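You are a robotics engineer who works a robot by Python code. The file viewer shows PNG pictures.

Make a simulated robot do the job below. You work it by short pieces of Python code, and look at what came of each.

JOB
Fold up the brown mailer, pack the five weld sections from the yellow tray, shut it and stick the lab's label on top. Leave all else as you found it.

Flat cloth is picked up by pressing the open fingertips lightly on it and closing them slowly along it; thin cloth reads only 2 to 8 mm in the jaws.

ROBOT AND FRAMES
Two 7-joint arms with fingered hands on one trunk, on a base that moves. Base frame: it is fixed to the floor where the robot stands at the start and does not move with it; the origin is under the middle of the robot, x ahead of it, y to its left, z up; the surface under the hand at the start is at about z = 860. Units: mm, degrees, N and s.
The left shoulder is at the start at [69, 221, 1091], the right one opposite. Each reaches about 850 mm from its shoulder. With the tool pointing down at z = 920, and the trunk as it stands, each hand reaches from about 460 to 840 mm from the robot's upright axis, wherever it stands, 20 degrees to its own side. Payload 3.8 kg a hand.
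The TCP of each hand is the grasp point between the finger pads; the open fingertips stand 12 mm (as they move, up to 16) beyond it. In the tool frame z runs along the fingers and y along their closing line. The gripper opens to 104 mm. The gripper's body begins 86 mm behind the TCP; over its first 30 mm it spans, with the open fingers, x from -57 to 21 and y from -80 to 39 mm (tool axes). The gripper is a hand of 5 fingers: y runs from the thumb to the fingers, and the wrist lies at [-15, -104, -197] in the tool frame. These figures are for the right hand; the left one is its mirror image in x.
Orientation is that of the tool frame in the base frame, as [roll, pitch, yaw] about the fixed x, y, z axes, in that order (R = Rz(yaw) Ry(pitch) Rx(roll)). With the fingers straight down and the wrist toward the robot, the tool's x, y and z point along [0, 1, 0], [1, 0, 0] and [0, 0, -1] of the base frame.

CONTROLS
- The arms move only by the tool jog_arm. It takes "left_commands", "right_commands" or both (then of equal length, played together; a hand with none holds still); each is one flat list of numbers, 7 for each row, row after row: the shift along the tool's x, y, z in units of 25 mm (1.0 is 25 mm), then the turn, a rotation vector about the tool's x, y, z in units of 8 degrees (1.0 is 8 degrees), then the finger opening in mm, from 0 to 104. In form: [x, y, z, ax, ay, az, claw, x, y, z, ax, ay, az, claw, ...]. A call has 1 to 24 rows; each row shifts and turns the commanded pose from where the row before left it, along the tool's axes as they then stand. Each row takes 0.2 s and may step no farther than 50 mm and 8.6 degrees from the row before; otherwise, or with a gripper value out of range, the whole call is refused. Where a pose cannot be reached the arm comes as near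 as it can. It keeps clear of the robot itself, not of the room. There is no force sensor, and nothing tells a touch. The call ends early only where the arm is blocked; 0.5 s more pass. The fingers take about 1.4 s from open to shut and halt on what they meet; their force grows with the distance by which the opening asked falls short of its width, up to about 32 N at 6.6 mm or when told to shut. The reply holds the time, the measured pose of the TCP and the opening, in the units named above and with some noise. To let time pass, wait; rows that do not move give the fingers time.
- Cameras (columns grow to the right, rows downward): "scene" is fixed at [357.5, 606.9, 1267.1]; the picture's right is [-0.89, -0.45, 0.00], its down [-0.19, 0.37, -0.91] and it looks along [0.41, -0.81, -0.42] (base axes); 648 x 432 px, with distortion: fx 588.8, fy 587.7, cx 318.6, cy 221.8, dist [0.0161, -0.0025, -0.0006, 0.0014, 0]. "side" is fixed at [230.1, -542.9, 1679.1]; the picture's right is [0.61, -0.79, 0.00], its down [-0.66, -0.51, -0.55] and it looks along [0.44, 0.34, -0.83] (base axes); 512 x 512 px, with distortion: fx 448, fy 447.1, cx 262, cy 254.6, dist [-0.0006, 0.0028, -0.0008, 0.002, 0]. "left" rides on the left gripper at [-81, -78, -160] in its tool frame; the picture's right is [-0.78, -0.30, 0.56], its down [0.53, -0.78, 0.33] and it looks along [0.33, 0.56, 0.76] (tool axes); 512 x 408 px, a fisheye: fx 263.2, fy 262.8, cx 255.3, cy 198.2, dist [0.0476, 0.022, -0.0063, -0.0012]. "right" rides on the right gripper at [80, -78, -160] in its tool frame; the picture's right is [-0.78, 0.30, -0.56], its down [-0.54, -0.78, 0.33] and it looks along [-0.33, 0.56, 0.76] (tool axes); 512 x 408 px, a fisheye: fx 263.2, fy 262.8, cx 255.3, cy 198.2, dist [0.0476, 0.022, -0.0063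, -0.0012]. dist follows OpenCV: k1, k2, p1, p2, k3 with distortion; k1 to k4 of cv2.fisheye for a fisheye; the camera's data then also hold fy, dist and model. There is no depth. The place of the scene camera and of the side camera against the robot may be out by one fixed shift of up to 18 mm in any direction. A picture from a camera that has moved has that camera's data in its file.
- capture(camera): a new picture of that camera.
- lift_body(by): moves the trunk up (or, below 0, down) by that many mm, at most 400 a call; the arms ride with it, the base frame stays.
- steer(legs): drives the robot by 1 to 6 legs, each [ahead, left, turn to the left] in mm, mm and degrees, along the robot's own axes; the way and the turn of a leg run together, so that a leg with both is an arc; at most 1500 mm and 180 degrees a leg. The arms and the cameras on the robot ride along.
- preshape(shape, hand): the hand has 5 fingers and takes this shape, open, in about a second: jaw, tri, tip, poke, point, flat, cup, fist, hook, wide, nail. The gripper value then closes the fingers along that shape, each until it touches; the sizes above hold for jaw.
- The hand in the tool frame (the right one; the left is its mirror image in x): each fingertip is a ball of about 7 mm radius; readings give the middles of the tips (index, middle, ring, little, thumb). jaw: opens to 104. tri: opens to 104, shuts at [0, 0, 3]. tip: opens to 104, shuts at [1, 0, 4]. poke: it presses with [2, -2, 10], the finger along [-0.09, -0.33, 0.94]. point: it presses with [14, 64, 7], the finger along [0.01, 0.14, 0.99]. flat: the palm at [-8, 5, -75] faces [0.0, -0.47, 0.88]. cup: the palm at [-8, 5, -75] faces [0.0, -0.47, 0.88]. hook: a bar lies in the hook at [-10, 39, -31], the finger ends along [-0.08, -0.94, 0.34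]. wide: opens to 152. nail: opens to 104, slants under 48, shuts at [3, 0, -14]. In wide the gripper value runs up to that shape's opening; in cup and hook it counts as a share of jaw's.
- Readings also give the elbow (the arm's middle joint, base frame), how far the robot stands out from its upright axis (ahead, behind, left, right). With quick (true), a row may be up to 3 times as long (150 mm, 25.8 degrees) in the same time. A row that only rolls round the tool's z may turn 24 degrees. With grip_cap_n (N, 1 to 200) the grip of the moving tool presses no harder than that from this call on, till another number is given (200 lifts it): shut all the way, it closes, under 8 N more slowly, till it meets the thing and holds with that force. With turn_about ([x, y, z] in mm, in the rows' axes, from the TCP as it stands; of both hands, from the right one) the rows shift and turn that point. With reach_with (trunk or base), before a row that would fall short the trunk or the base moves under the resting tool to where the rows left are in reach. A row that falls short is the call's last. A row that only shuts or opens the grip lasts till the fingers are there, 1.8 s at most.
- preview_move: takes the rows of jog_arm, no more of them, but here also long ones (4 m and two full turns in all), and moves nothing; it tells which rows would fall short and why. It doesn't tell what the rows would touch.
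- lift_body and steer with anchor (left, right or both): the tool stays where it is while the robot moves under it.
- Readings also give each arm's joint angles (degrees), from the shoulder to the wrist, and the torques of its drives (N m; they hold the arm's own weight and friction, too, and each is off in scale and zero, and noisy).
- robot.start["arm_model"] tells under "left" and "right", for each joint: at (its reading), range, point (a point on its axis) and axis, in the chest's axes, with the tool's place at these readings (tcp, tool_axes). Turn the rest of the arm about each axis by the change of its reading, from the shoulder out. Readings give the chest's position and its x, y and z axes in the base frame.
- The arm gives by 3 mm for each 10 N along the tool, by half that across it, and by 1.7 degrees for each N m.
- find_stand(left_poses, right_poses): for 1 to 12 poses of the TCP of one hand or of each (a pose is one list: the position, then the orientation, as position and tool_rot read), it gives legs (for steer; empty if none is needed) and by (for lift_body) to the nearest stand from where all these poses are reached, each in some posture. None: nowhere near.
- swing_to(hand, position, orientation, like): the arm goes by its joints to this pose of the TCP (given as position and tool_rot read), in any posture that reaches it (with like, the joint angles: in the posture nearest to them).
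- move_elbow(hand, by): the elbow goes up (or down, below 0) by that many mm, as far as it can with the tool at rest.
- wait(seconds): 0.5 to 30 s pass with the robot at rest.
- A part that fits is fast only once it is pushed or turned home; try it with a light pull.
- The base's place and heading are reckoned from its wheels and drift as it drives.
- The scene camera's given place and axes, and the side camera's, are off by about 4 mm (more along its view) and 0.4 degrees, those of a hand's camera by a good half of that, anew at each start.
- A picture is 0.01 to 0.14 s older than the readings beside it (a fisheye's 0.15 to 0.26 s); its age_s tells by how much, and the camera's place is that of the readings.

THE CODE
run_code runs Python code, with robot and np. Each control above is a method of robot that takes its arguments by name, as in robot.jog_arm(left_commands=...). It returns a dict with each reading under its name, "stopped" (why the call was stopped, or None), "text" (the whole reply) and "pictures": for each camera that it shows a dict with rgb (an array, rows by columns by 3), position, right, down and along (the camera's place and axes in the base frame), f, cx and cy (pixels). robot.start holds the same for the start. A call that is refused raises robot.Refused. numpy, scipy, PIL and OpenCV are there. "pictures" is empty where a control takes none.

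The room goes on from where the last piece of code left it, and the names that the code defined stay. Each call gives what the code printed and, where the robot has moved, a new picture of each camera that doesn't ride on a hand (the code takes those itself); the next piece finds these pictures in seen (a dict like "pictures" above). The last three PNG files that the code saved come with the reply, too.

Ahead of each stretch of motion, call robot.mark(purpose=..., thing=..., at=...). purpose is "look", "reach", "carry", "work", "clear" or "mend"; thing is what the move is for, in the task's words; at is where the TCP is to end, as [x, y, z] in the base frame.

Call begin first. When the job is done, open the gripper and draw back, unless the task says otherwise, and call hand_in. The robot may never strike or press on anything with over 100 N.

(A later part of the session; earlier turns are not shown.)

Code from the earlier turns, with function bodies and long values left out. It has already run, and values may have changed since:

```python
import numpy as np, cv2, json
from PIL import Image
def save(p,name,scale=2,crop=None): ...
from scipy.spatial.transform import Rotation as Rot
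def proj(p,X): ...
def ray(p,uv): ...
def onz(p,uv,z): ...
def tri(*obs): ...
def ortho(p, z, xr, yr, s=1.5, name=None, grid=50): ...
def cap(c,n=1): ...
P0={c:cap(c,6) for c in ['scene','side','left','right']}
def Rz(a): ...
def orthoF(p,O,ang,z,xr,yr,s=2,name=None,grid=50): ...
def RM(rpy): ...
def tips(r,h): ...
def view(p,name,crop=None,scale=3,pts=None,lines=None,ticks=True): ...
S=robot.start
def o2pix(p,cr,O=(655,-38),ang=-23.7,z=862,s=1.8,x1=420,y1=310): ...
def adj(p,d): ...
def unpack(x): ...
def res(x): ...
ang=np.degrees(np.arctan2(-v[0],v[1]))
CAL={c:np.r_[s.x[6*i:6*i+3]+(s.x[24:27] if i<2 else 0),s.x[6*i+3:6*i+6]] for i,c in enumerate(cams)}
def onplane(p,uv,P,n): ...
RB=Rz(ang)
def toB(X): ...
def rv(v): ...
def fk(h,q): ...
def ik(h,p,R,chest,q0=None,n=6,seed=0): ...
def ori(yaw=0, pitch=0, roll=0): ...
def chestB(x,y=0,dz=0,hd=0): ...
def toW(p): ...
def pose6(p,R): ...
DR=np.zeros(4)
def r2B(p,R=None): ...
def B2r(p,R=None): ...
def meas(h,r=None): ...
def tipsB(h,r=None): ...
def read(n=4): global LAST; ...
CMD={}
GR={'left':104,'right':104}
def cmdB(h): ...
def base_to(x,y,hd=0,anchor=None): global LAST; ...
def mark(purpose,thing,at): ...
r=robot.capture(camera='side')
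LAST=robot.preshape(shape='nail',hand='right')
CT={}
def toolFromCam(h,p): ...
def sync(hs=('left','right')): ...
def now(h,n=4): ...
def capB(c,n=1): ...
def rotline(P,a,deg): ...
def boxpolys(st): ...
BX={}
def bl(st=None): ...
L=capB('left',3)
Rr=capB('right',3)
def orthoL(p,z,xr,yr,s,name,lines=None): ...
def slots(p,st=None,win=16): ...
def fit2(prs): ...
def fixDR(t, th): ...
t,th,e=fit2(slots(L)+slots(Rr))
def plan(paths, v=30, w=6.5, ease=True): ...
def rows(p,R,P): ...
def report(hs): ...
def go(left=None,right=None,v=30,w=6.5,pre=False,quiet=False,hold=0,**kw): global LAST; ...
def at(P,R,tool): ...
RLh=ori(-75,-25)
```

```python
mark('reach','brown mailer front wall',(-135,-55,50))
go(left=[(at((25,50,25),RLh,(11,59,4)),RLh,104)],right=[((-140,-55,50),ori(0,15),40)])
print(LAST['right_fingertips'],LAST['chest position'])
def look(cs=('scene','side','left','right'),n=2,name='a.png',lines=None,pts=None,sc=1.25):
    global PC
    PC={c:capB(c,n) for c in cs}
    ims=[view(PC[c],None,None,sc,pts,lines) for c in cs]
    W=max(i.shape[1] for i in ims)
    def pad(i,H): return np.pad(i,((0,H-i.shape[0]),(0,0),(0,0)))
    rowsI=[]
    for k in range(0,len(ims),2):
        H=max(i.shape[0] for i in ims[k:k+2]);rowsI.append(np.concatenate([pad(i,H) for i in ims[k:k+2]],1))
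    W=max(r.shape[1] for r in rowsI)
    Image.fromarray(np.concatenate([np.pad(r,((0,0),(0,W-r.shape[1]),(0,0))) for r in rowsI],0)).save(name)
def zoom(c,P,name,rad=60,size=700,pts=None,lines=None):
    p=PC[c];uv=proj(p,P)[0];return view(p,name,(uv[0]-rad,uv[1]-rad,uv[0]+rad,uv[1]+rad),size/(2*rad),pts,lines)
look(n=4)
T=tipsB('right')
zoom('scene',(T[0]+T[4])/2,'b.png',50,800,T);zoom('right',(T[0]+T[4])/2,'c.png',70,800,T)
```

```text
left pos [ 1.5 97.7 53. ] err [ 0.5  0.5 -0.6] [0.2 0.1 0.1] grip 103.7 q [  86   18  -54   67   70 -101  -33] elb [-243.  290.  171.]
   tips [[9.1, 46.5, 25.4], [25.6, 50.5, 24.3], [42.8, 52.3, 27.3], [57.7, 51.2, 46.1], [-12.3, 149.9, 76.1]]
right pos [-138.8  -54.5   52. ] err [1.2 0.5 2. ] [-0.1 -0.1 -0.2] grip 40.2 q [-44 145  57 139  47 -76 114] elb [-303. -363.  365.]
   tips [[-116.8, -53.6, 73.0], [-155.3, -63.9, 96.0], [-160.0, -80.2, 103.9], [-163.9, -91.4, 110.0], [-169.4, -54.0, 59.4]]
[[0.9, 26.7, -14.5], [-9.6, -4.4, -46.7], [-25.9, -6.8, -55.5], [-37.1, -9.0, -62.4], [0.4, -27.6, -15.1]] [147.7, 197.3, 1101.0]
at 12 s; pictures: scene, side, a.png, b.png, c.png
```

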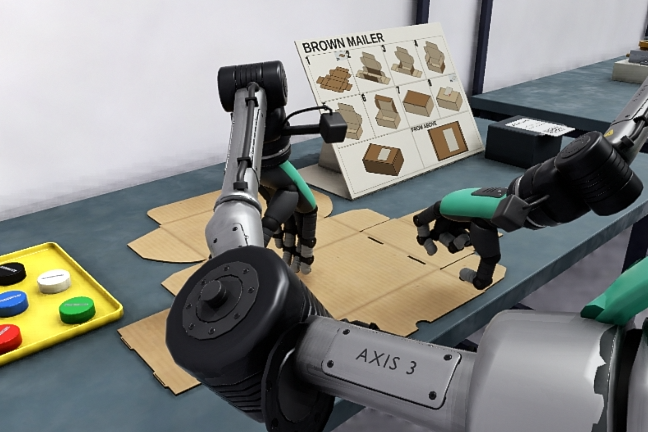

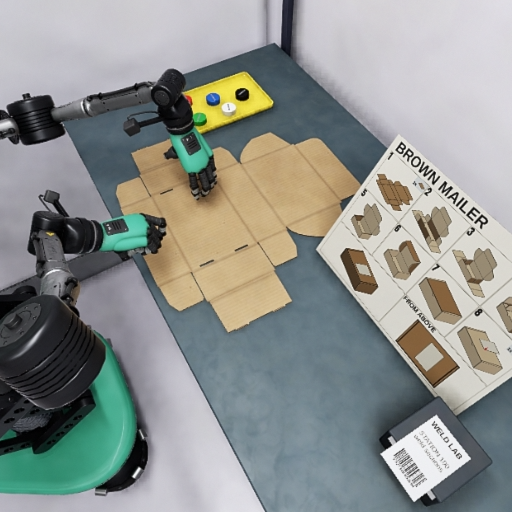

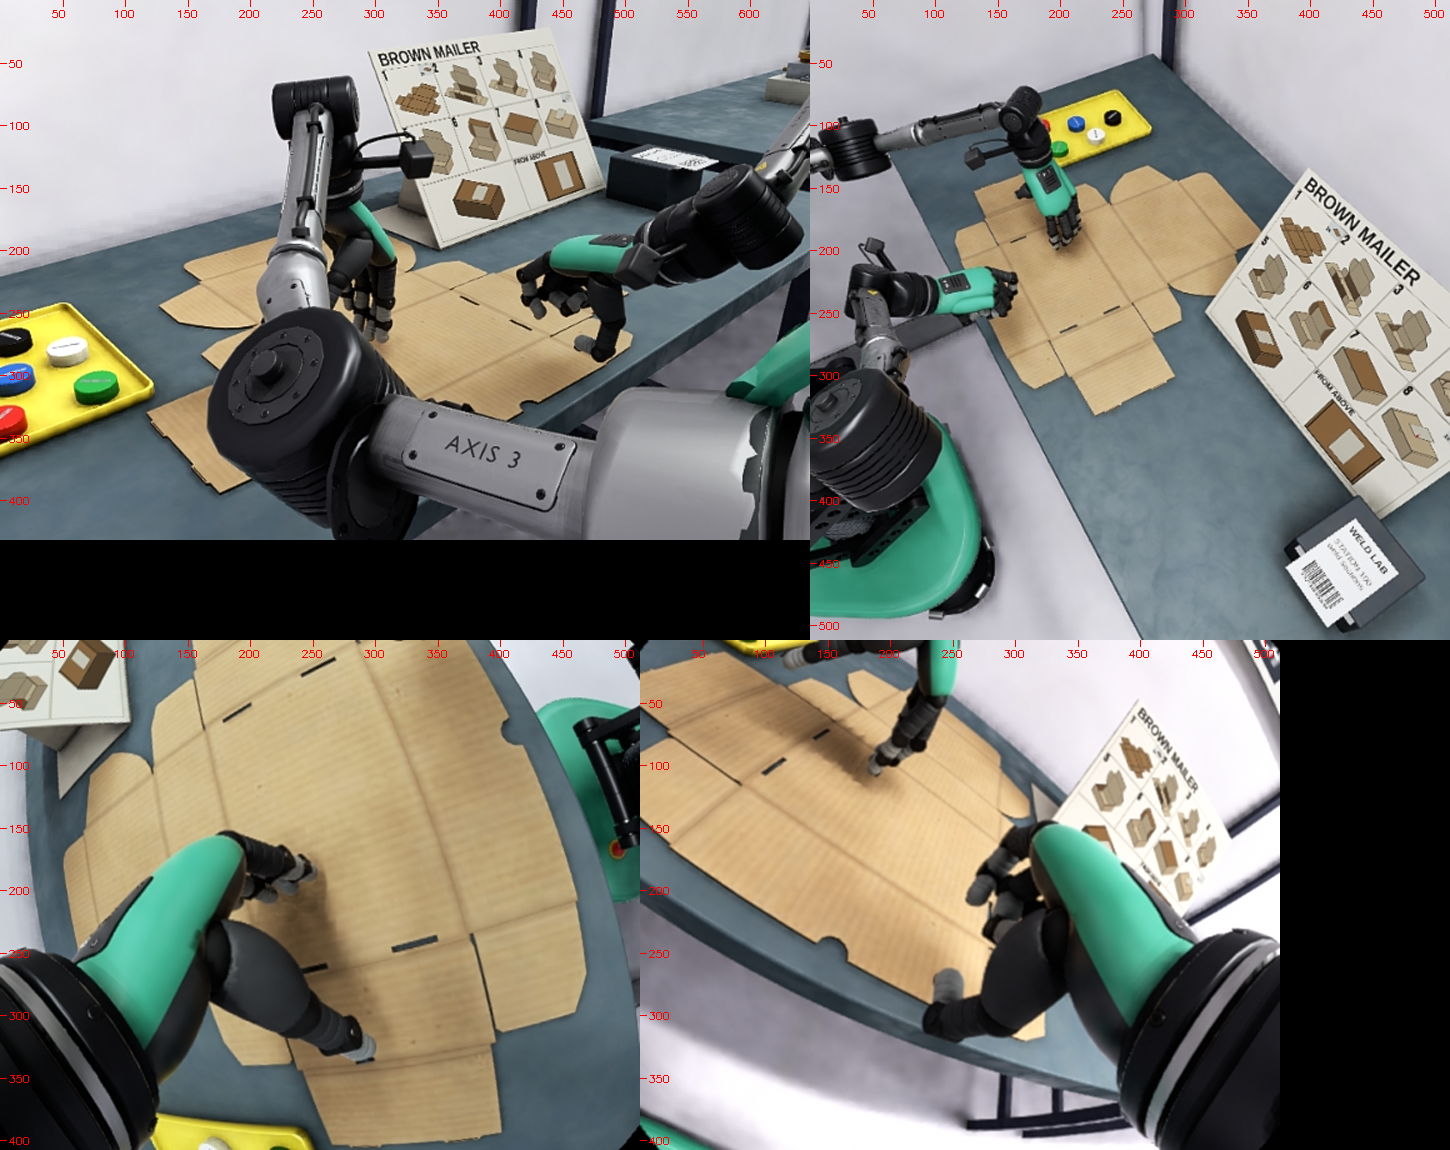

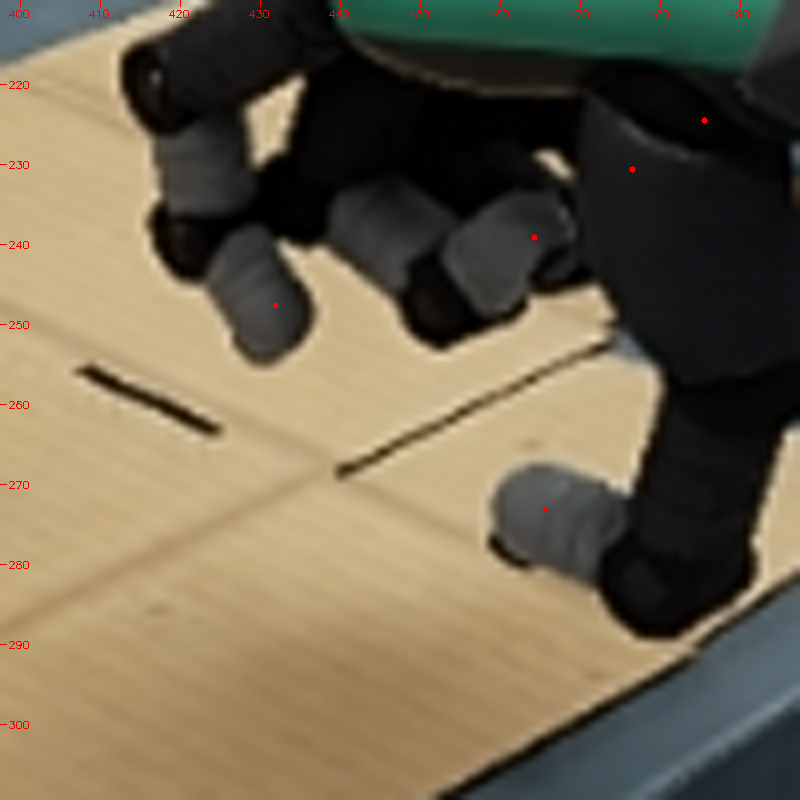

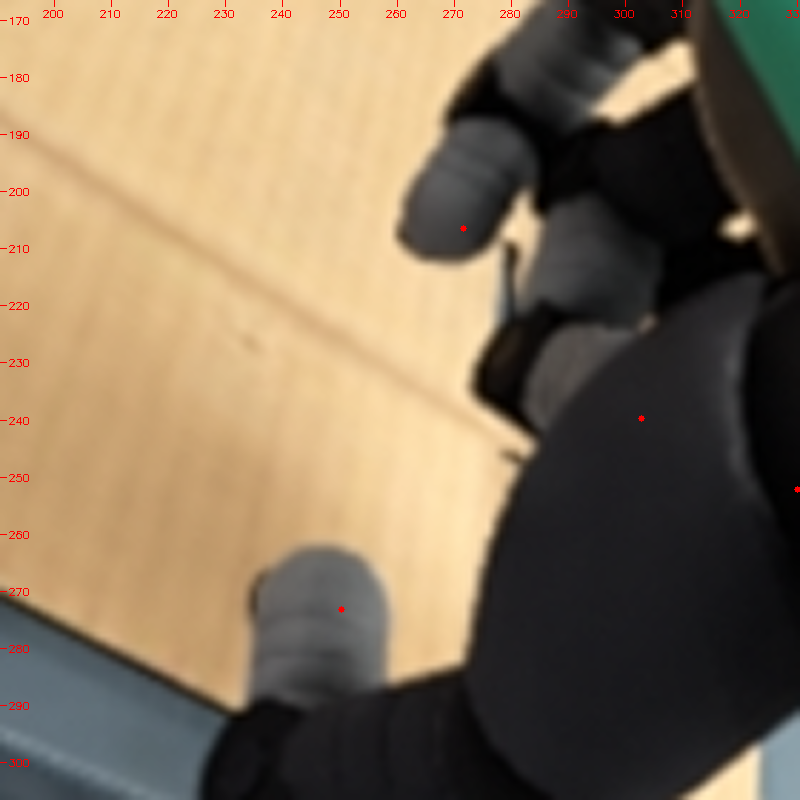

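```python
p,R=meas('right')
def tl(c,uv,x): 
    X=onplane(PC[c],uv,p+R[:,0]*x,R[:,0])[0];return (R.T@(X-p)).round(1),X.round(1)
for nm,uv,x in [('th ip disc',(478.3,282),9),('th ip bottom',(480,289),4),('nail tip',(458.8,277),3),('nail end',(463.5,280.2),3),('th tip',(464.5,273.2),0),('idx tip',(431.3,249.5),0),('idx dip',(421,239.5),6),('idx pip',(417,219.5),8),('mid dip',(452,248),-3)]: print(nm,*tl('scene',uv,x))
print(tri((PC['scene'],(465,273.3)),(PC['right'],(246.5,273))),tri((PC['scene'],(431.3,249.3)),(PC['right'],(269.5,204))))
PC['scene']=capB('scene',12);im=zoom('scene',tipsB('right')[4],None,22,660);im2=zoom('scene',tipsB('right')[0],None,22,660)
g=lambda a:(255*(a/255.)**.55).astype(np.uint8)
Image.fromarray(g(np.concatenate([im,im2],1))).save('a.png')
```

```text
th ip disc [  9.  -50.4 -23.3] [-193.5  -45.3   61.3]
th ip bottom [  4.  -53.4 -12.4] [-193.7  -50.3   50. ]
nail tip [  3.  -22.6  -5.9] [-162.2  -51.4   51.8]
nail end [  3.  -29.8  -6.5] [-169.3  -51.4   50.6]
th tip [  0.  -26.  -13.5] [-167.5  -54.4   58.3]
idx tip [  0.   27.2 -10.8] [-115.4  -54.5   69.5]
idx dip [  6.   42.2 -18.3] [-102.8  -48.6   80.7]
idx pip [  8.   55.7 -41.3] [-95.8 -46.6 106.4]
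mid dip [ -3.    2.9 -30.2] [-143.9  -57.4   81.9]
(array([-171.76405511,  -49.7705589 ,   61.4529932 ]), [0.4, 0.4]) (array([-117.90700175,  -50.53231976,   73.23148128]), [1.0, 1.0])
at 12 s; pictures: a.png
```

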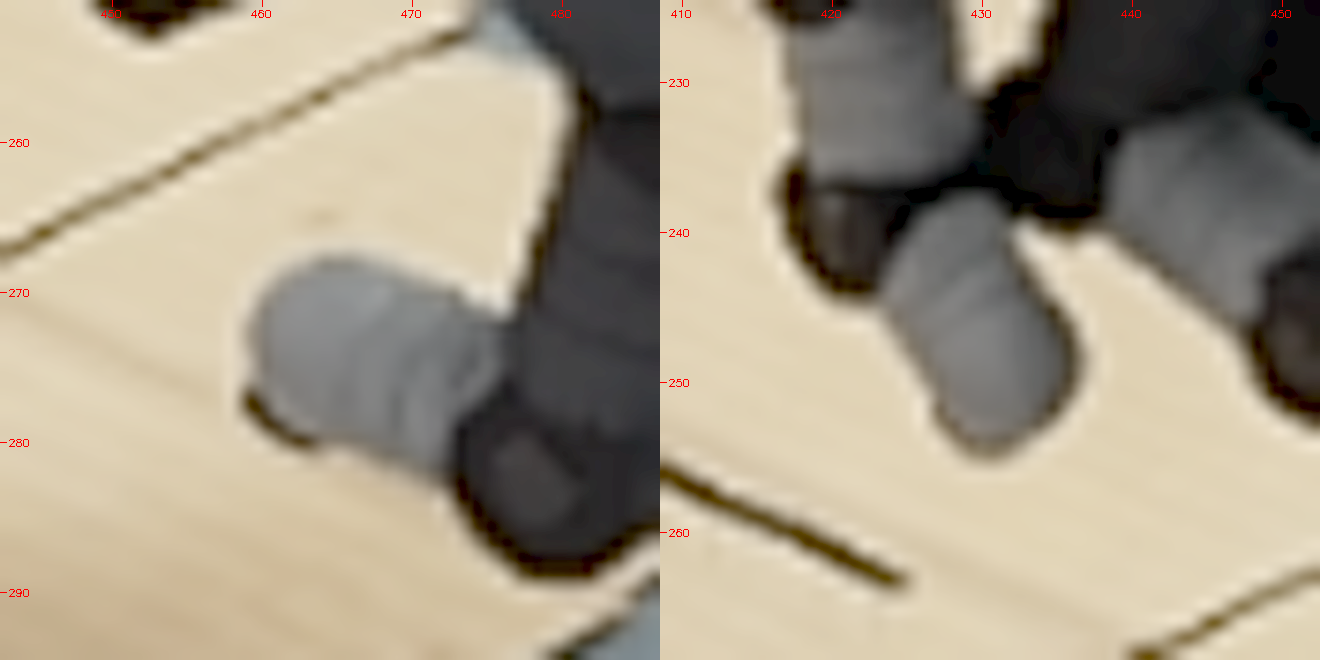

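```python
TN=(0.4,-27.6,-15.1);IN=(0.9,26.7,-14.5);MID=(11,59,4)
R1=ori(0,7)
mark('reach','brown mailer front wall',at((-168,-55,7),R1,TN))
go(left=[(at((25,50,12),RLh,MID),RLh),(at((25,50,7),RLh,MID),RLh)],right=[(at((-168,-55,14),R1,TN),R1),(at((-168,-55,7),R1,TN),R1)],v=15)
print(LAST['right_fingertips'],LAST['left_fingertips'])
def zz(specs,name='a.png',size=620,pts=None,lines=None,n=3,gam=1,fresh=True):
    ims=[];got=set()
    for c,P,rad in specs:
        if fresh and c not in got: PC[c]=capB(c,n);got.add(c)
        im=zoom(c,P,None,rad,size,pts,lines);im=np.pad(im,((0,max(0,size+4-im.shape[0])),(0,max(0,size+4-im.shape[1])),(0,0)))[:size+4,:size+4];ims.append(im)
    if len(ims)>2 and len(ims)!=3:
        if len(ims)%2: ims.append(ims[0]*0)
        im=np.concatenate([np.concatenate(ims[i:i+2],1) for i in range(0,len(ims),2)],0)
    else: im=np.concatenate(ims,1)
    Image.fromarray((255*(im/255.)**gam).astype(np.uint8)).save(name)
zz([('scene',(-160,-55,5),35),('right',(-160,-55,5),45)],gam=.7)
```

```text
left pos [ 3.7 97.7 38.3] err [2.7 0.5 2.7] [-0.4 -0.4  0.2] grip 102.9 q [ 84  18 -54  68  69 -99 -33] elb [-242.  292.  165.]
   tips [[11.5, 46.3, 11.3], [28.2, 51.7, 11.2], [45.3, 52.1, 13.4], [60.0, 51.3, 32.4], [-10.5, 150.1, 60.7]]
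right pos [-137.7  -55.5   -3.6] err [ 1.  -0.1  1. ] [-0.2 -0.3 -0.2] grip 40.1 q [-52 146  56 134  47 -72 111] elb [-286. -363.  326.]
   tips [[-113.1, -54.7, 14.2], [-148.1, -64.9, 42.2], [-151.6, -81.2, 50.7], [-154.7, -92.4, 57.3], [-167.0, -55.0, 7.9]]
[[0.9, 26.7, -14.5], [-9.6, -4.4, -46.7], [-25.9, -6.8, -55.5], [-37.1, -9.0, -62.4], [0.4, -27.6, -15.1]] [[-6.0, 58.2, 3.1], [11.5, 57.5, 3.6], [28.1, 60.3, 0.0], [42.2, 56.7, -19.1], [0.2, -58.7, 2.1]]
at 14 s; pictures: scene, side, a.png
```

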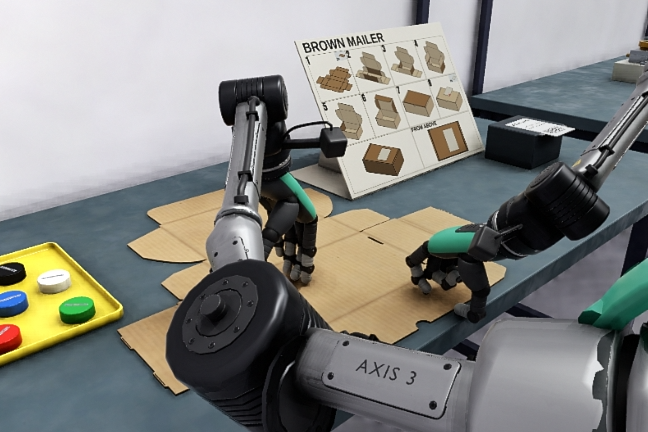

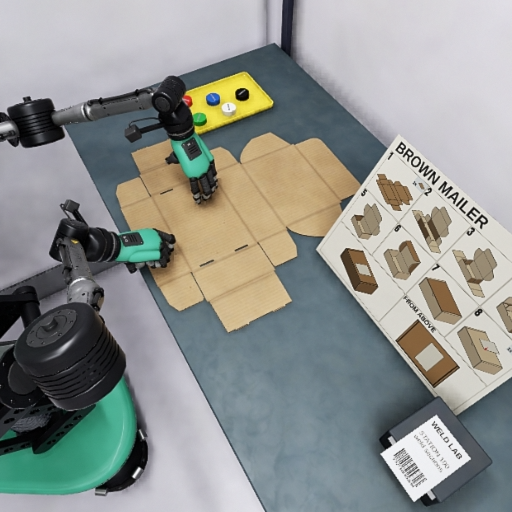

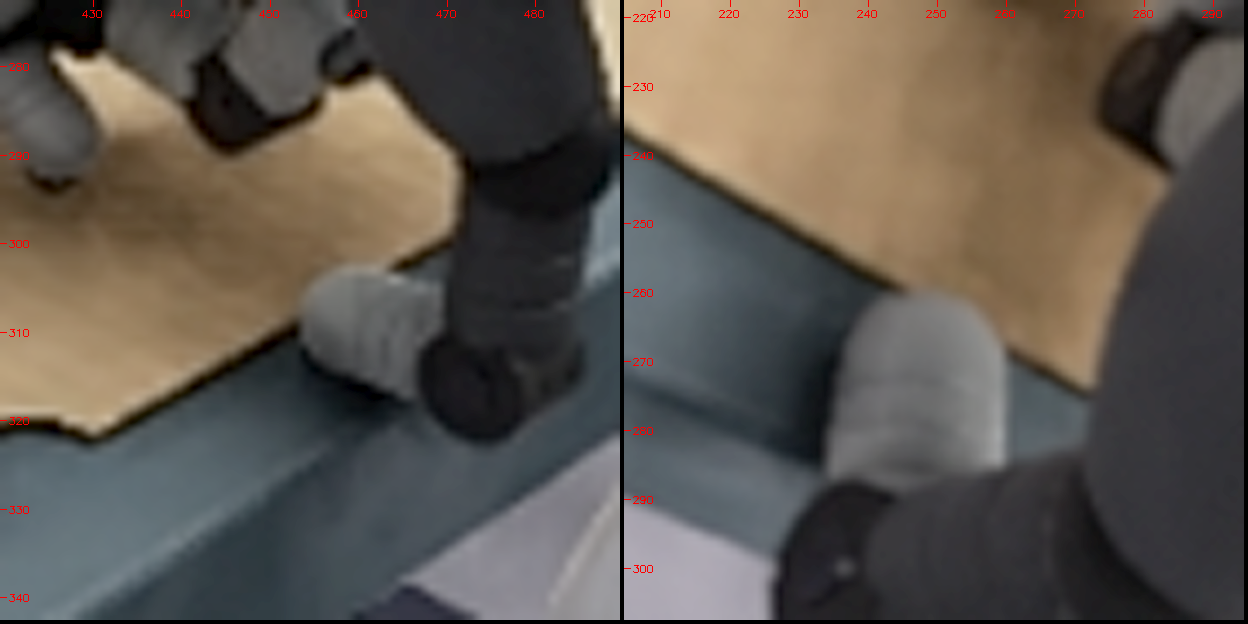

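```python
mark('work','brown mailer front wall',at((-152,-55,5),R1,TN))
go(right=[(at((-168,-55,5),R1,TN),R1),(at((-153,-55,5),R1,TN),R1)],v=4)
print(LAST['right_fingertips'],LAST['right_joint torques'])
zz([('scene',(-160,-55,5),35),('right',(-160,-55,5),45)],gam=.7)
print(fit2(slots(capB('left',2))))
```

```text
right pos [-125.7  -55.8   -2.9] err [-2.  -0.4  3.7] [ 0.   0.2 -0.1] grip 40.1 q [-52 146  56 131  48 -70 109] elb [-286. -362.  330.]
   tips [[-100.9, -54.9, 14.7], [-135.7, -65.3, 43.0], [-139.1, -81.6, 51.4], [-142.1, -92.8, 58.0], [-155.8, -55.2, 8.3]]
[[0.9, 26.7, -14.5], [-9.6, -4.4, -46.7], [-25.9, -6.8, -55.5], [-37.1, -9.0, -62.4], [0.5, -28.5, -14.7]] [13.0, 0.44, 5.62, -3.22, -1.39, -0.23, 0.04]
(array([ 7.44919846, -2.60246529]), np.float64(1.4188510025728849), np.float64(0.33215195151291255))
at 15 s; pictures: scene, side, a.png
```

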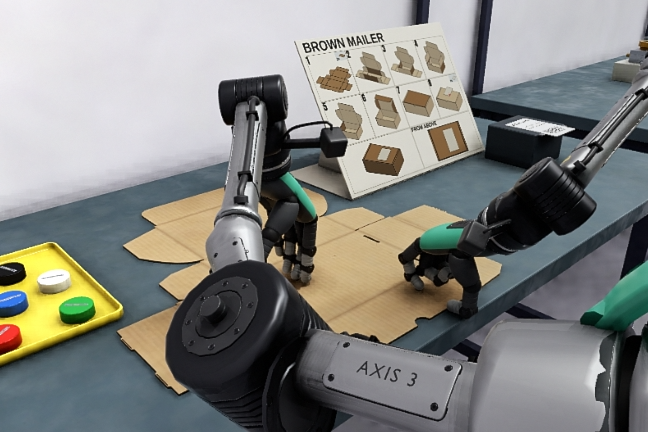

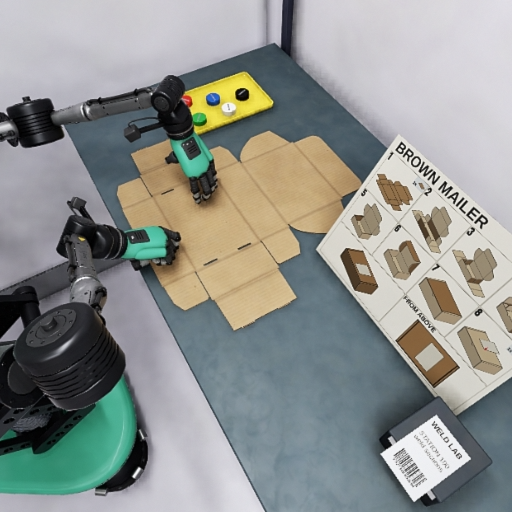

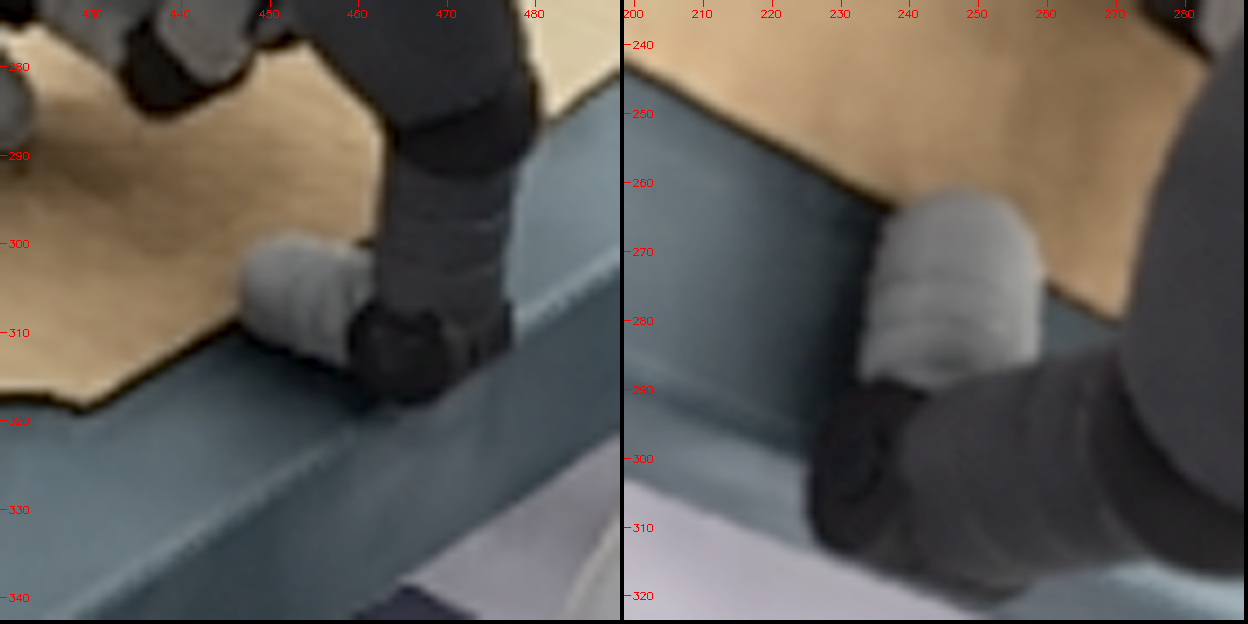

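```python
for c in('side','scene'):
    s_=slots(capB(c,3));print(c,len(s_),fit2(s_) if len(s_)>1 else None)
print(now('left')[0],cmdB('left')[0])
mark('work','brown mailer front wall',at((-150,-55,22),R1,TN))
go(right=[(at((-152,-55,12),R1,TN),R1),(at((-150,-55,22),R1,TN),R1)],v=4)
print(LAST['right_fingertips'],LAST['right_joint torques']);report(['left'])
zz([('scene',(-150,-55,15),35),('right',(-150,-55,15),45)],gam=.7)
print(fit2(slots(capB('left',2))))
```

```text
side 3 (array([4.97415925, 0.11953913]), np.float64(1.62567926856384), np.float64(0.17096827407974047))
scene 1 None
[ 2.95457623 96.6037671  39.2544691 ] [ 0.97272929 97.17025872 35.55970859]
right pos [-118.2  -54.1   12.8] err [2.6 1.3 2.4] [-0.1 -0.1 -0.2] grip 40.2 q [-52 145  58 130  50 -71 107] elb [-291. -364.  333.]
   tips [[-93.5, -53.3, 30.5], [-128.4, -63.6, 58.6], [-131.9, -79.9, 67.1], [-135.0, -91.1, 73.7], [-146.6, -52.6, 23.9]]
[[0.9, 26.7, -14.5], [-9.6, -4.4, -46.7], [-25.9, -6.8, -55.5], [-37.1, -9.0, -62.4], [1.4, -26.8, -14.5]] [13.89, 0.83, 6.31, -1.45, -0.8, -0.25, -0.05]
left pos [ 4.2 96.3 39. ] err [ 3.3 -0.9  3.4] [-0.6 -0.8  0.3] grip 103.9 q [ 84  18 -54  68  69 -99 -33] elb [-243.  294.  163.]
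   tips [[12.4, 44.8, 12.3], [28.7, 49.2, 11.4], [46.1, 50.7, 14.6], [60.7, 50.0, 33.6], [-10.1, 148.8, 61.1]]
(array([ 9.58041498, -2.39554802]), np.float64(2.0172636113045495), np.float64(0.0891700464484515))
at 17 s; pictures: scene, side, a.png
```

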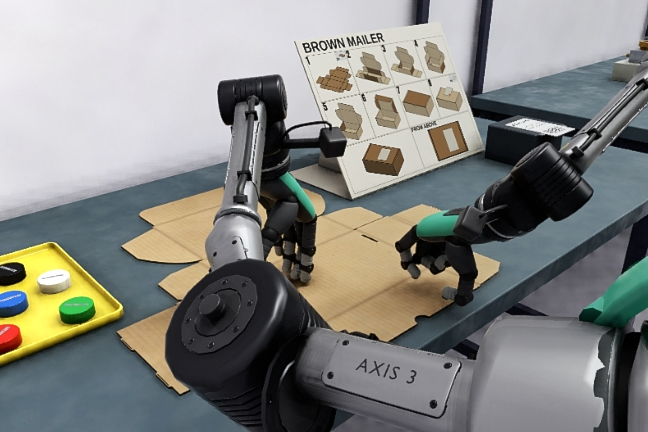

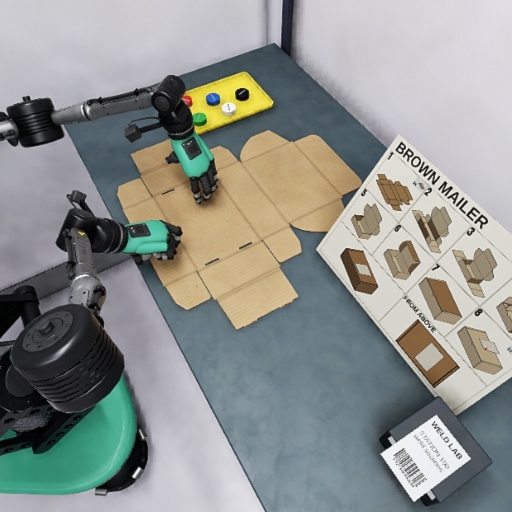

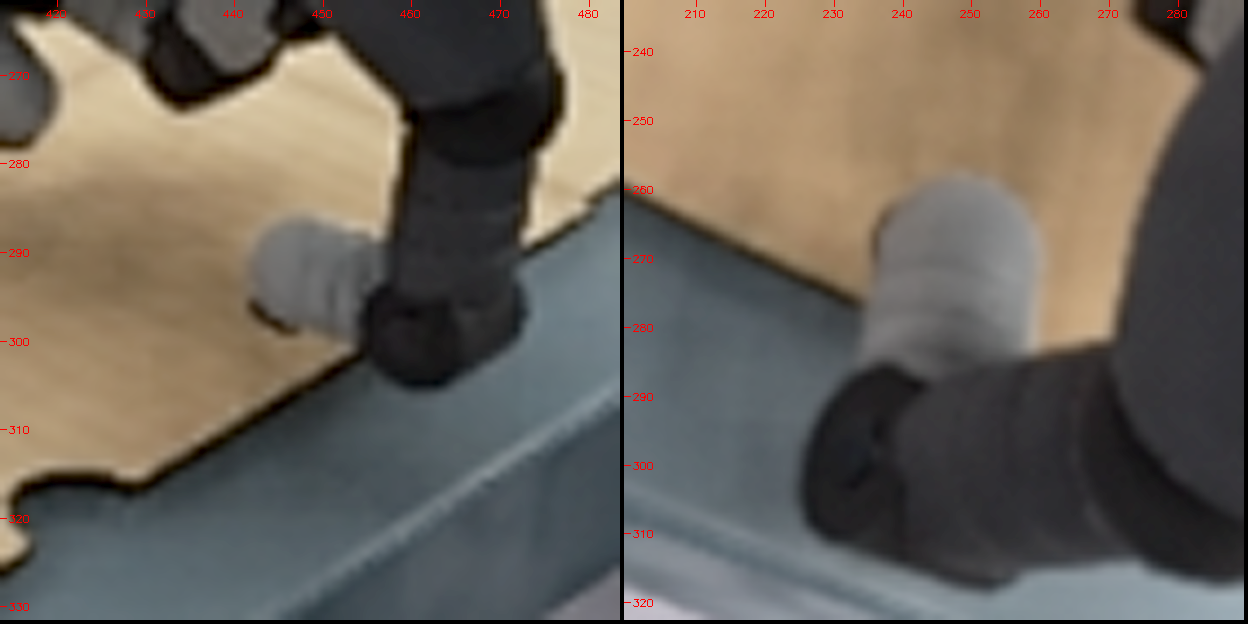

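```python
mark('mend','brown mailer front wall',(-190,-55,70))
go(right=[((-170,-55,70),ori(0,10))],quiet=True)
LAST=robot.preshape(shape='flat',hand='right');GR['right']=104
print(LAST['right_fingertips'],LAST['right_grip_width'])
s_=slots(capB('side',3),dict(x=7,yaw=2));print(len(s_),fit2(s_))
mark('work','brown mailer',(-40,97,38))
LAST=robot.steer(legs=[[-40.,0.,0.]]);print(LAST['stopped'],LAST['robot x, y, heading'])
print(meas('left')[0],tipsB('left').round(1))
s_=slots(capB('side',3),dict(x=-33,yaw=2));print(len(s_),fit2(s_) if len(s_)>1 else None)
```

```text
[[11.5, 93.3, -21.0], [-10.9, 100.1, -13.4], [-32.8, 88.8, -14.8], [-55.6, 67.2, -28.7], [50.2, 51.7, -46.6]] 96.0
3 (array([ 7.15393716, -0.06550688]), np.float64(2.139778129786223), np.float64(0.1347548360314903))
None [80.8, 223.0, -22.6]
[-36.34273109  95.450899    38.1       ] [[-28.7  44.   11.1]
 [-14.6  48.   11.2]
 [  5.   49.7  13.1]
 [ 19.8  48.9  32. ]
 [-50.2 147.9  60.5]]
0 None
at 21 s; pictures: scene, side
```

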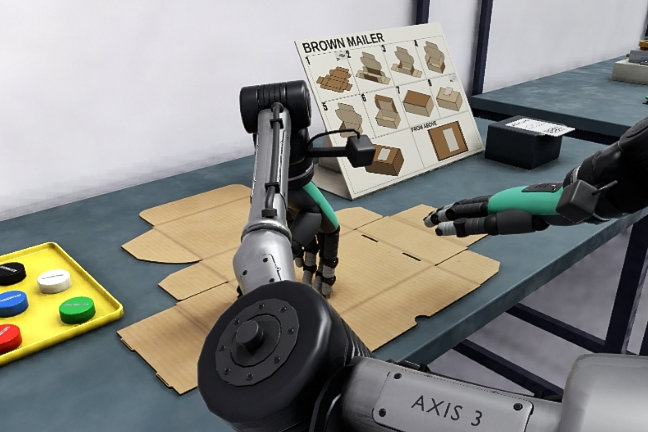

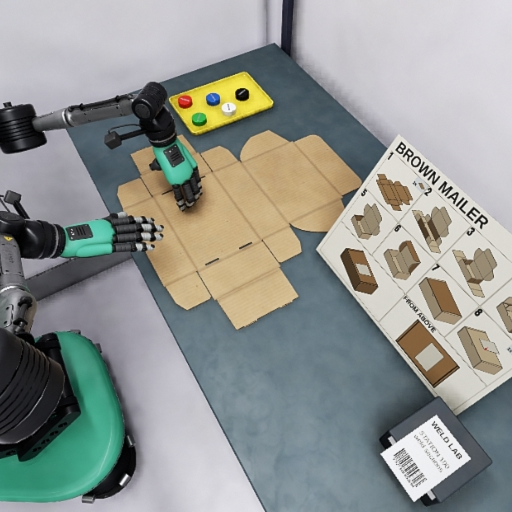

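```python
def resync(hs=('left','right')):
    for h in hs:
        a,A=toolFromCam(h,cap(h,4));b=np.array(LAST[h+'_position']);CMD[h]=((a+b)/2,A)
        if np.linalg.norm(a-b)>2.5: print('resync diff',h,(a-b).round(1))
def base_to(x,y,hd=0,anchor=None):
    global LAST
    bx,by,bh=LAST['robot x, y, heading'];T=B2r([x,y,0]);th=np.radians(ang+hd-DR[3]-bh)
    d=(Rz(-bh)@(T-[bx,by,0]))[:2]
    if abs(th)>1e-3: d=np.linalg.solve(np.array([[np.sin(th),np.cos(th)-1],[1-np.cos(th),np.sin(th)]])/th,d)
    leg(d[0],d[1],np.degrees(th),anchor)
def leg(a,l,t,anchor=None):
    global LAST
    bx,by,bh=LAST['robot x, y, heading']
    LAST=robot.steer(legs=[[float(a),float(l),float(t)]],**(dict(anchor=anchor) if anchor else {}))
    cx,cy,ch=LAST['robot x, y, heading'];M=Rz(ch-bh)
    for h in CMD:
        if anchor not in(h,'both'): CMD[h]=(M@(CMD[h][0]-[bx,by,0])+[cx,cy,0],M@CMD[h][1])
    print('base',LAST['stopped'],r2B([cx,cy,860]).round(1),round(ch-ang+DR[3],1))
resync();CMD['left']=(CMD['left'][0]-[0,0,3],CMD['left'][1])
BX.update(x=7.1,y=0,yaw=2.1)
def bx(p): return Rz(BX.get('yaw',0))@np.array(p,float)+[BX.get('x',0),BX.get('y',0),0]
FM=(-10.9,100.1,-13.4)
Ra=ori(2,-15);Rb=ori(2,-28)
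pl=bx((88,235,0));pr=bx((88,-240,0))
mark('mend','brown mailer',at(pl+[0,0,20],Ra,MID))
go(left=[(cmdB('left')[0]+[0,10,25],),(at(pl+[0,0,22],Ra,MID),Ra)],right=[(cmdB('right')[0]+[10,-20,20],),(at(pr+[0,0,22],Rb,FM),Rb)])
resync()
for c in('left','right'):
    s_=slots(capB(c,2));print(c,len(s_),fit2(s_) if len(s_)>1 else None)
zz([('left',pl,70),('right',pr,70)],lines=bl())
```

```text
resync diff right [-1.3  2.5 -0.1]
left pos [ 30.3 225.6  43.1] err [-0.6  0.5  2. ] [ 0.  -0.4  0.3] grip 104.0 q [ 80  31 -47  71  50 -92  27] elb [-310.  360.  153.]
   tips [[86.0, 221.8, 25.4], [85.9, 239.2, 24.1], [87.5, 256.0, 27.9], [88.3, 270.1, 47.3], [-27.0, 223.5, 55.9]]
right pos [   5.1 -229.1   57.9] err [-3.7 -0.1  0.7] [ 0.1 -0.6  0.1] grip 96.0 q [-66 147  76  59  99 -80  23] elb [-306. -351.  284.]
   tips [[100.9, -214.0, 36.1], [107.8, -236.5, 26.6], [103.6, -259.0, 33.9], [91.2, -281.1, 55.0], [76.6, -186.2, 73.2]]
left 2 (array([ 8.77892583, -2.39589433]), np.float64(2.4643047381135763), np.float64(0.19805807331445635))
right 2 (array([ 8.44797136, -3.38606324]), np.float64(2.0518677641415546), np.float64(0.12626895232756397))
at 24 s; pictures: scene, side, a.png
```

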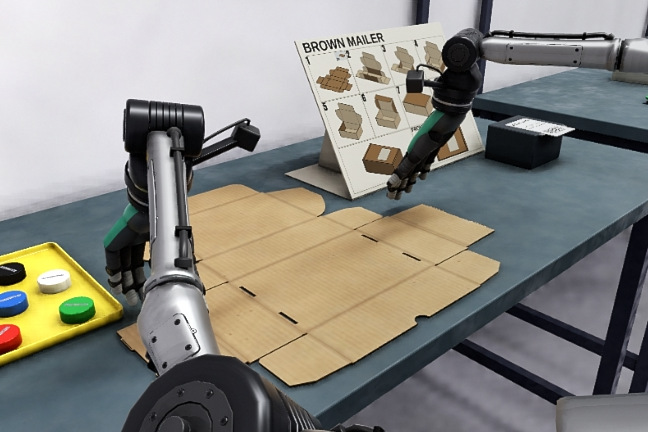

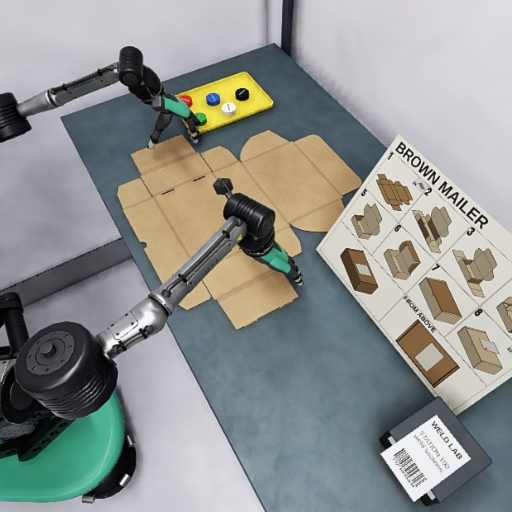

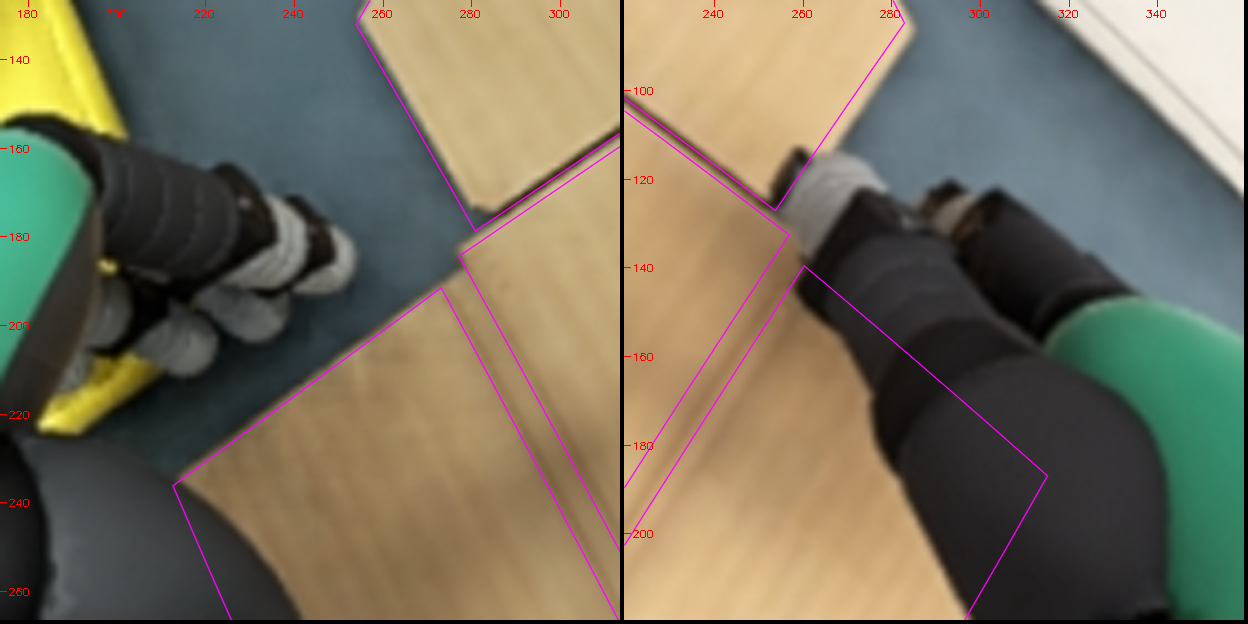

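```python
fixDR(np.array([8.6,-2.9]),2.25);print(DR)
print(LAST['right_fingertips'])
def tipT(h,i): return np.array(LAST[h+'_fingertips'][i])
FM=tipT('right',1)
pl2=bx((38,235,0));pr2=bx((38,-240,0))
mark('work','brown mailer',at(pl2+[0,0,7.5],Ra,MID))
go(left=[(at(pl+[0,0,7.5],Ra,MID),Ra),(at(pl2+[0,0,7.5],Ra,MID),Ra)],right=[(at(pr+[0,0,7.5],Rb,FM),Rb),(at(pr2+[0,0,7.5],Rb,FM),Rb)],v=12)
def boxfit(c,guess,n=2):
    s_=slots(capB(c,n),guess)
    if len(s_)<2: print(c,'slots',len(s_));return None
    t,th,e=fit2(s_);print(c,len(s_),t.round(1),round(th,2),round(e,1));return t,th
for c in('side','scene','left','right'): boxfit(c,dict(x=-36,y=-1,yaw=2))
```

```text
[-2.52092358 -6.15518878  0.         -1.0666902 ]
[[11.6, 95.5, -24.9], [-11.2, 105.2, -19.3], [-33.5, 97.4, -23.5], [-55.1, 76.0, -36.2], [40.3, 57.8, -47.1]]
left pos [-16.3 223.4  28.5] err [2.7 0.1 1.9] [ 0.3 -0.2  0. ] grip 104.1 q [ 74  38 -47  86  52 -94  34] elb [-337.  395.  134.]
   tips [[39.3, 219.5, 10.6], [40.0, 235.7, 9.5], [40.9, 253.6, 13.2], [41.8, 267.7, 32.7], [-73.6, 221.5, 41.5]]
right pos [ -47.4 -228.1   39.5] err [ 1.   2.7 -0.3] [ 0.  -0.7 -0.2] grip 96.0 q [-57 138  62  79 103 -72  31] elb [-344. -392.  306.]
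   tips [[48.4, -213.4, 17.8], [56.6, -235.8, 8.5], [50.9, -258.5, 15.7], [38.4, -280.5, 36.8], [24.2, -185.5, 54.8]]
side 2 [-19.6  -4.1] 4.14 0.1
scene 2 [-19.1  -5.2] 4.15 0.1
left 2 [-20.2  -1.6] 3.97 0.4
right 2 [-24.2  -3. ] 3.73 0.1
at 26 s; pictures: scene, side
```

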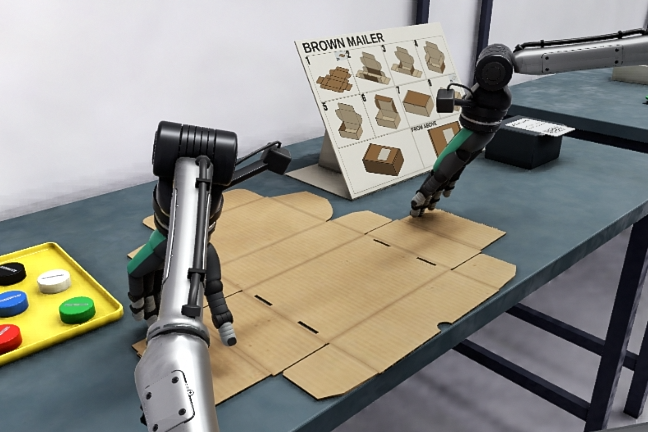

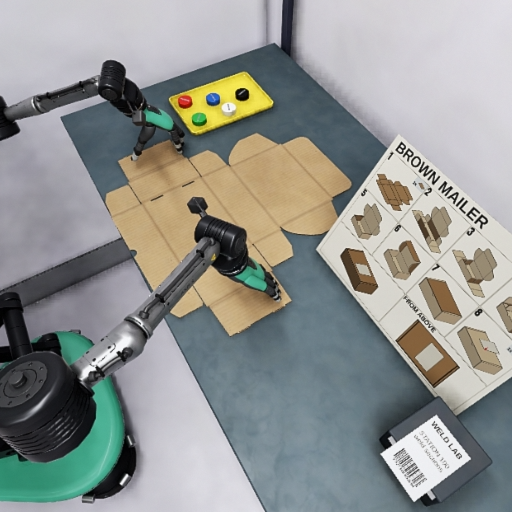

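```python
BX.update(x=-19.5,y=-4.3,yaw=4.1)
pl=bx((87,236,0));pr=bx((88,-240,0))
mark('mend','brown mailer',at(pl+[0,0,5],Ra,MID))
go(left=[(at(pl+[-4,0,13],Ra,MID),Ra),(at(pl+[0,0,13],Ra,MID),Ra),(at(pl+[0,0,4.5],Ra,MID),Ra)],right=[(cmdB('right')[0]+[3,0,7],),(at(pr+[0,0,14],Rb,FM),Rb),(at(pr+[0,0,3],Rb,FM),Rb)],v=14)
print(LAST['left_joint torques'],LAST['right_joint torques'])
```

```text
left pos [ -6.3 225.1  26.5] err [-1.2  0.7  2.9] [ 0.3 -0.2 -0.1] grip 103.4 q [ 75  36 -47  82  51 -92  32] elb [-332.  383.  139.]
   tips [[49.3, 221.0, 8.6], [49.5, 238.7, 7.4], [51.0, 255.2, 11.2], [51.9, 269.2, 30.7], [-63.6, 223.3, 39.5]]
right pos [ -16.8 -226.7   36.7] err [0.1 3.1 1.4] [ 0.  -0.7 -0.2] grip 96.0 q [-60 144  63  68 106 -73  26] elb [-323. -364.  298.]
   tips [[79.1, -212.0, 15.0], [87.3, -234.4, 5.7], [81.6, -257.1, 12.9], [69.1, -279.1, 34.0], [54.9, -184.1, 52.0]]
[13.03, 2.26, 5.78, 2.58, -0.12, -0.12, 0.15] [18.17, 1.06, 5.61, -2.02, -0.15, 0.37, -0.04]
at 27 s; pictures: scene, side
```

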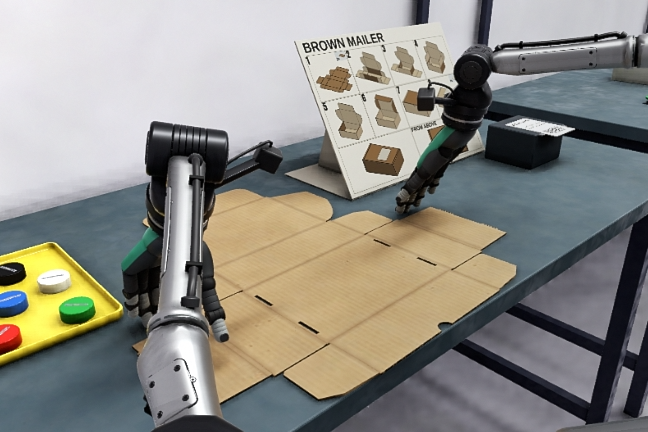

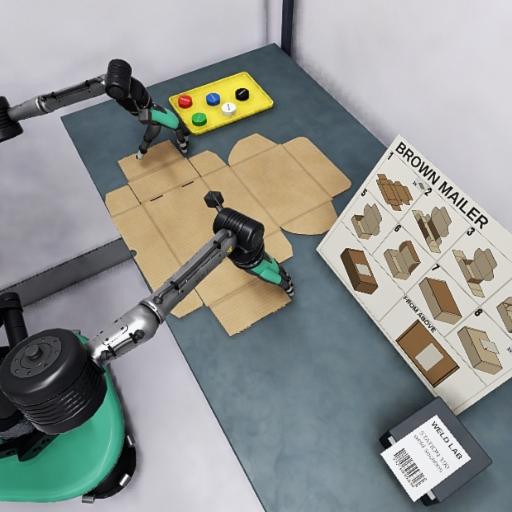

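```python
mark('work','brown mailer',at((12,239,4.5),Ra,MID))
go(left=[(at((12,239,4.5),Ra,MID),Ra)],right=[(at((31,-236,3),Rb,FM),Rb)],v=12)
for c in('side','scene','left','right'): boxfit(c,dict(x=-58,y=-4,yaw=2.3))
for x in(-750,-800,-850):
    print(x,[[round(ik('right',at(P,ori(yw,pt),FM),ori(yw,pt),chestB(x),n=3)[0]) for P in((-272,-20,-12),(-190,-20,55))] for yw,pt in((0,10),(25,10),(45,10),(60,10))])
```

```text
left pos [-41.7 228.5  25.8] err [1.8 2.5 2.2] [ 0.2 -0.5  0. ] grip 102.4 q [ 70  42 -45  94  52 -95  37] elb [-354.  409.  128.]
   tips [[14.6, 225.0, 8.1], [13.4, 241.9, 8.9], [15.6, 258.7, 10.8], [16.4, 272.8, 30.2], [-99.0, 226.7, 38.5]]
right pos [ -68.2 -225.5   33.8] err [ 3.1  2.8 -1.5] [-0.1 -1.1 -0.4] grip 96.0 q [-55 134  62  86 101 -72  35] elb [-353. -404.  307.]
   tips [[27.9, -211.2, 12.8], [35.6, -232.6, 3.2], [30.2, -256.3, 10.7], [17.5, -278.2, 31.8], [3.5, -183.1, 49.6]]
side 2 [-55.2  -1.4] 2.83 0.0
scene 4 [-55.1  -2.6] 2.67 0.3
left 2 [-55.2   0.6] 2.7 0.3
right 2 [-55.7   0.2] 2.45 0.1
-750 [[0, 0], [17, 0], [0, 0], [0, 0]]
-800 [[0, 0], [0, 0], [0, 0], [0, 0]]
-850 [[0, 0], [0, 0], [0, 0], [0, 0]]
at 29 s; pictures: scene, side
```

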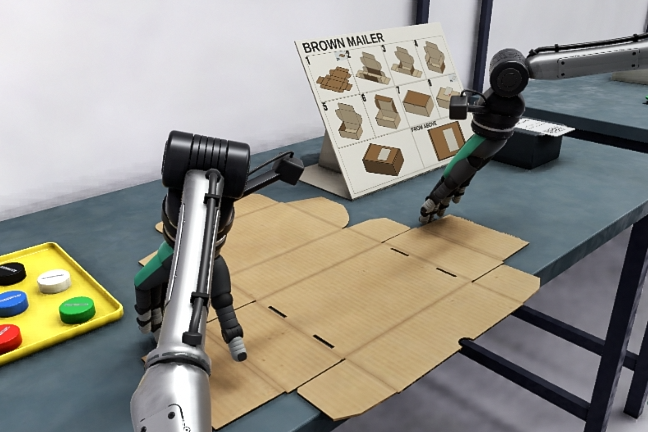

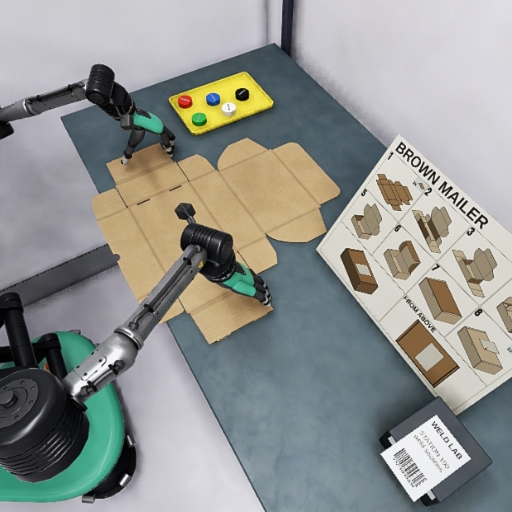

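```python
print(np.array([now('right',1)[0] for i in range(5)]).round(1))
mark('work','brown mailer',(-127,228,26))
leg(-85,0,0)
report(['left','right'])
for c in('side','scene','left','right'): boxfit(c,dict(x=-140,y=-2,yaw=2.6))
```

```text
[[ -70.7 -228.    35.6]
 [ -70.7 -228.    35.6]
 [ -70.7 -228.    35.6]
 [ -70.7 -228.    35.6]
 [ -70.7 -228.    35.6]]
base None [-714.1   11.4    0. ] -0.4
left pos [-130.4  228.    27.1] err [-6.2  0.6  3.5] [ 0.3 -0.3  0.3] grip 103.4 q [ 70  42 -45  94  52 -95  37] elb [-438.  410.  129.]
   tips [[-74.2, 224.6, 9.2], [-77.0, 241.4, 8.8], [-73.2, 258.4, 11.9], [-72.4, 272.4, 31.4], [-189.0, 225.4, 40.4]]
right pos [-157.2 -226.2   36.3] err [-3.6  0.6  1. ] [ 0.  -1.3 -0.2] grip 96.0 q [-54 134  62  87 101 -72  35] elb [-443. -403.  309.]
   tips [[-61.0, -211.9, 15.6], [-58.0, -233.5, 5.7], [-58.7, -256.9, 13.5], [-71.5, -278.9, 34.5], [-85.5, -183.9, 52.4]]
side 2 [-149.7   -1.7] 2.0 0.1
scene 4 [-149.2   -2.9] 2.22 0.2
left slots 1
right slots 1
at 32 s; pictures: scene, side
```

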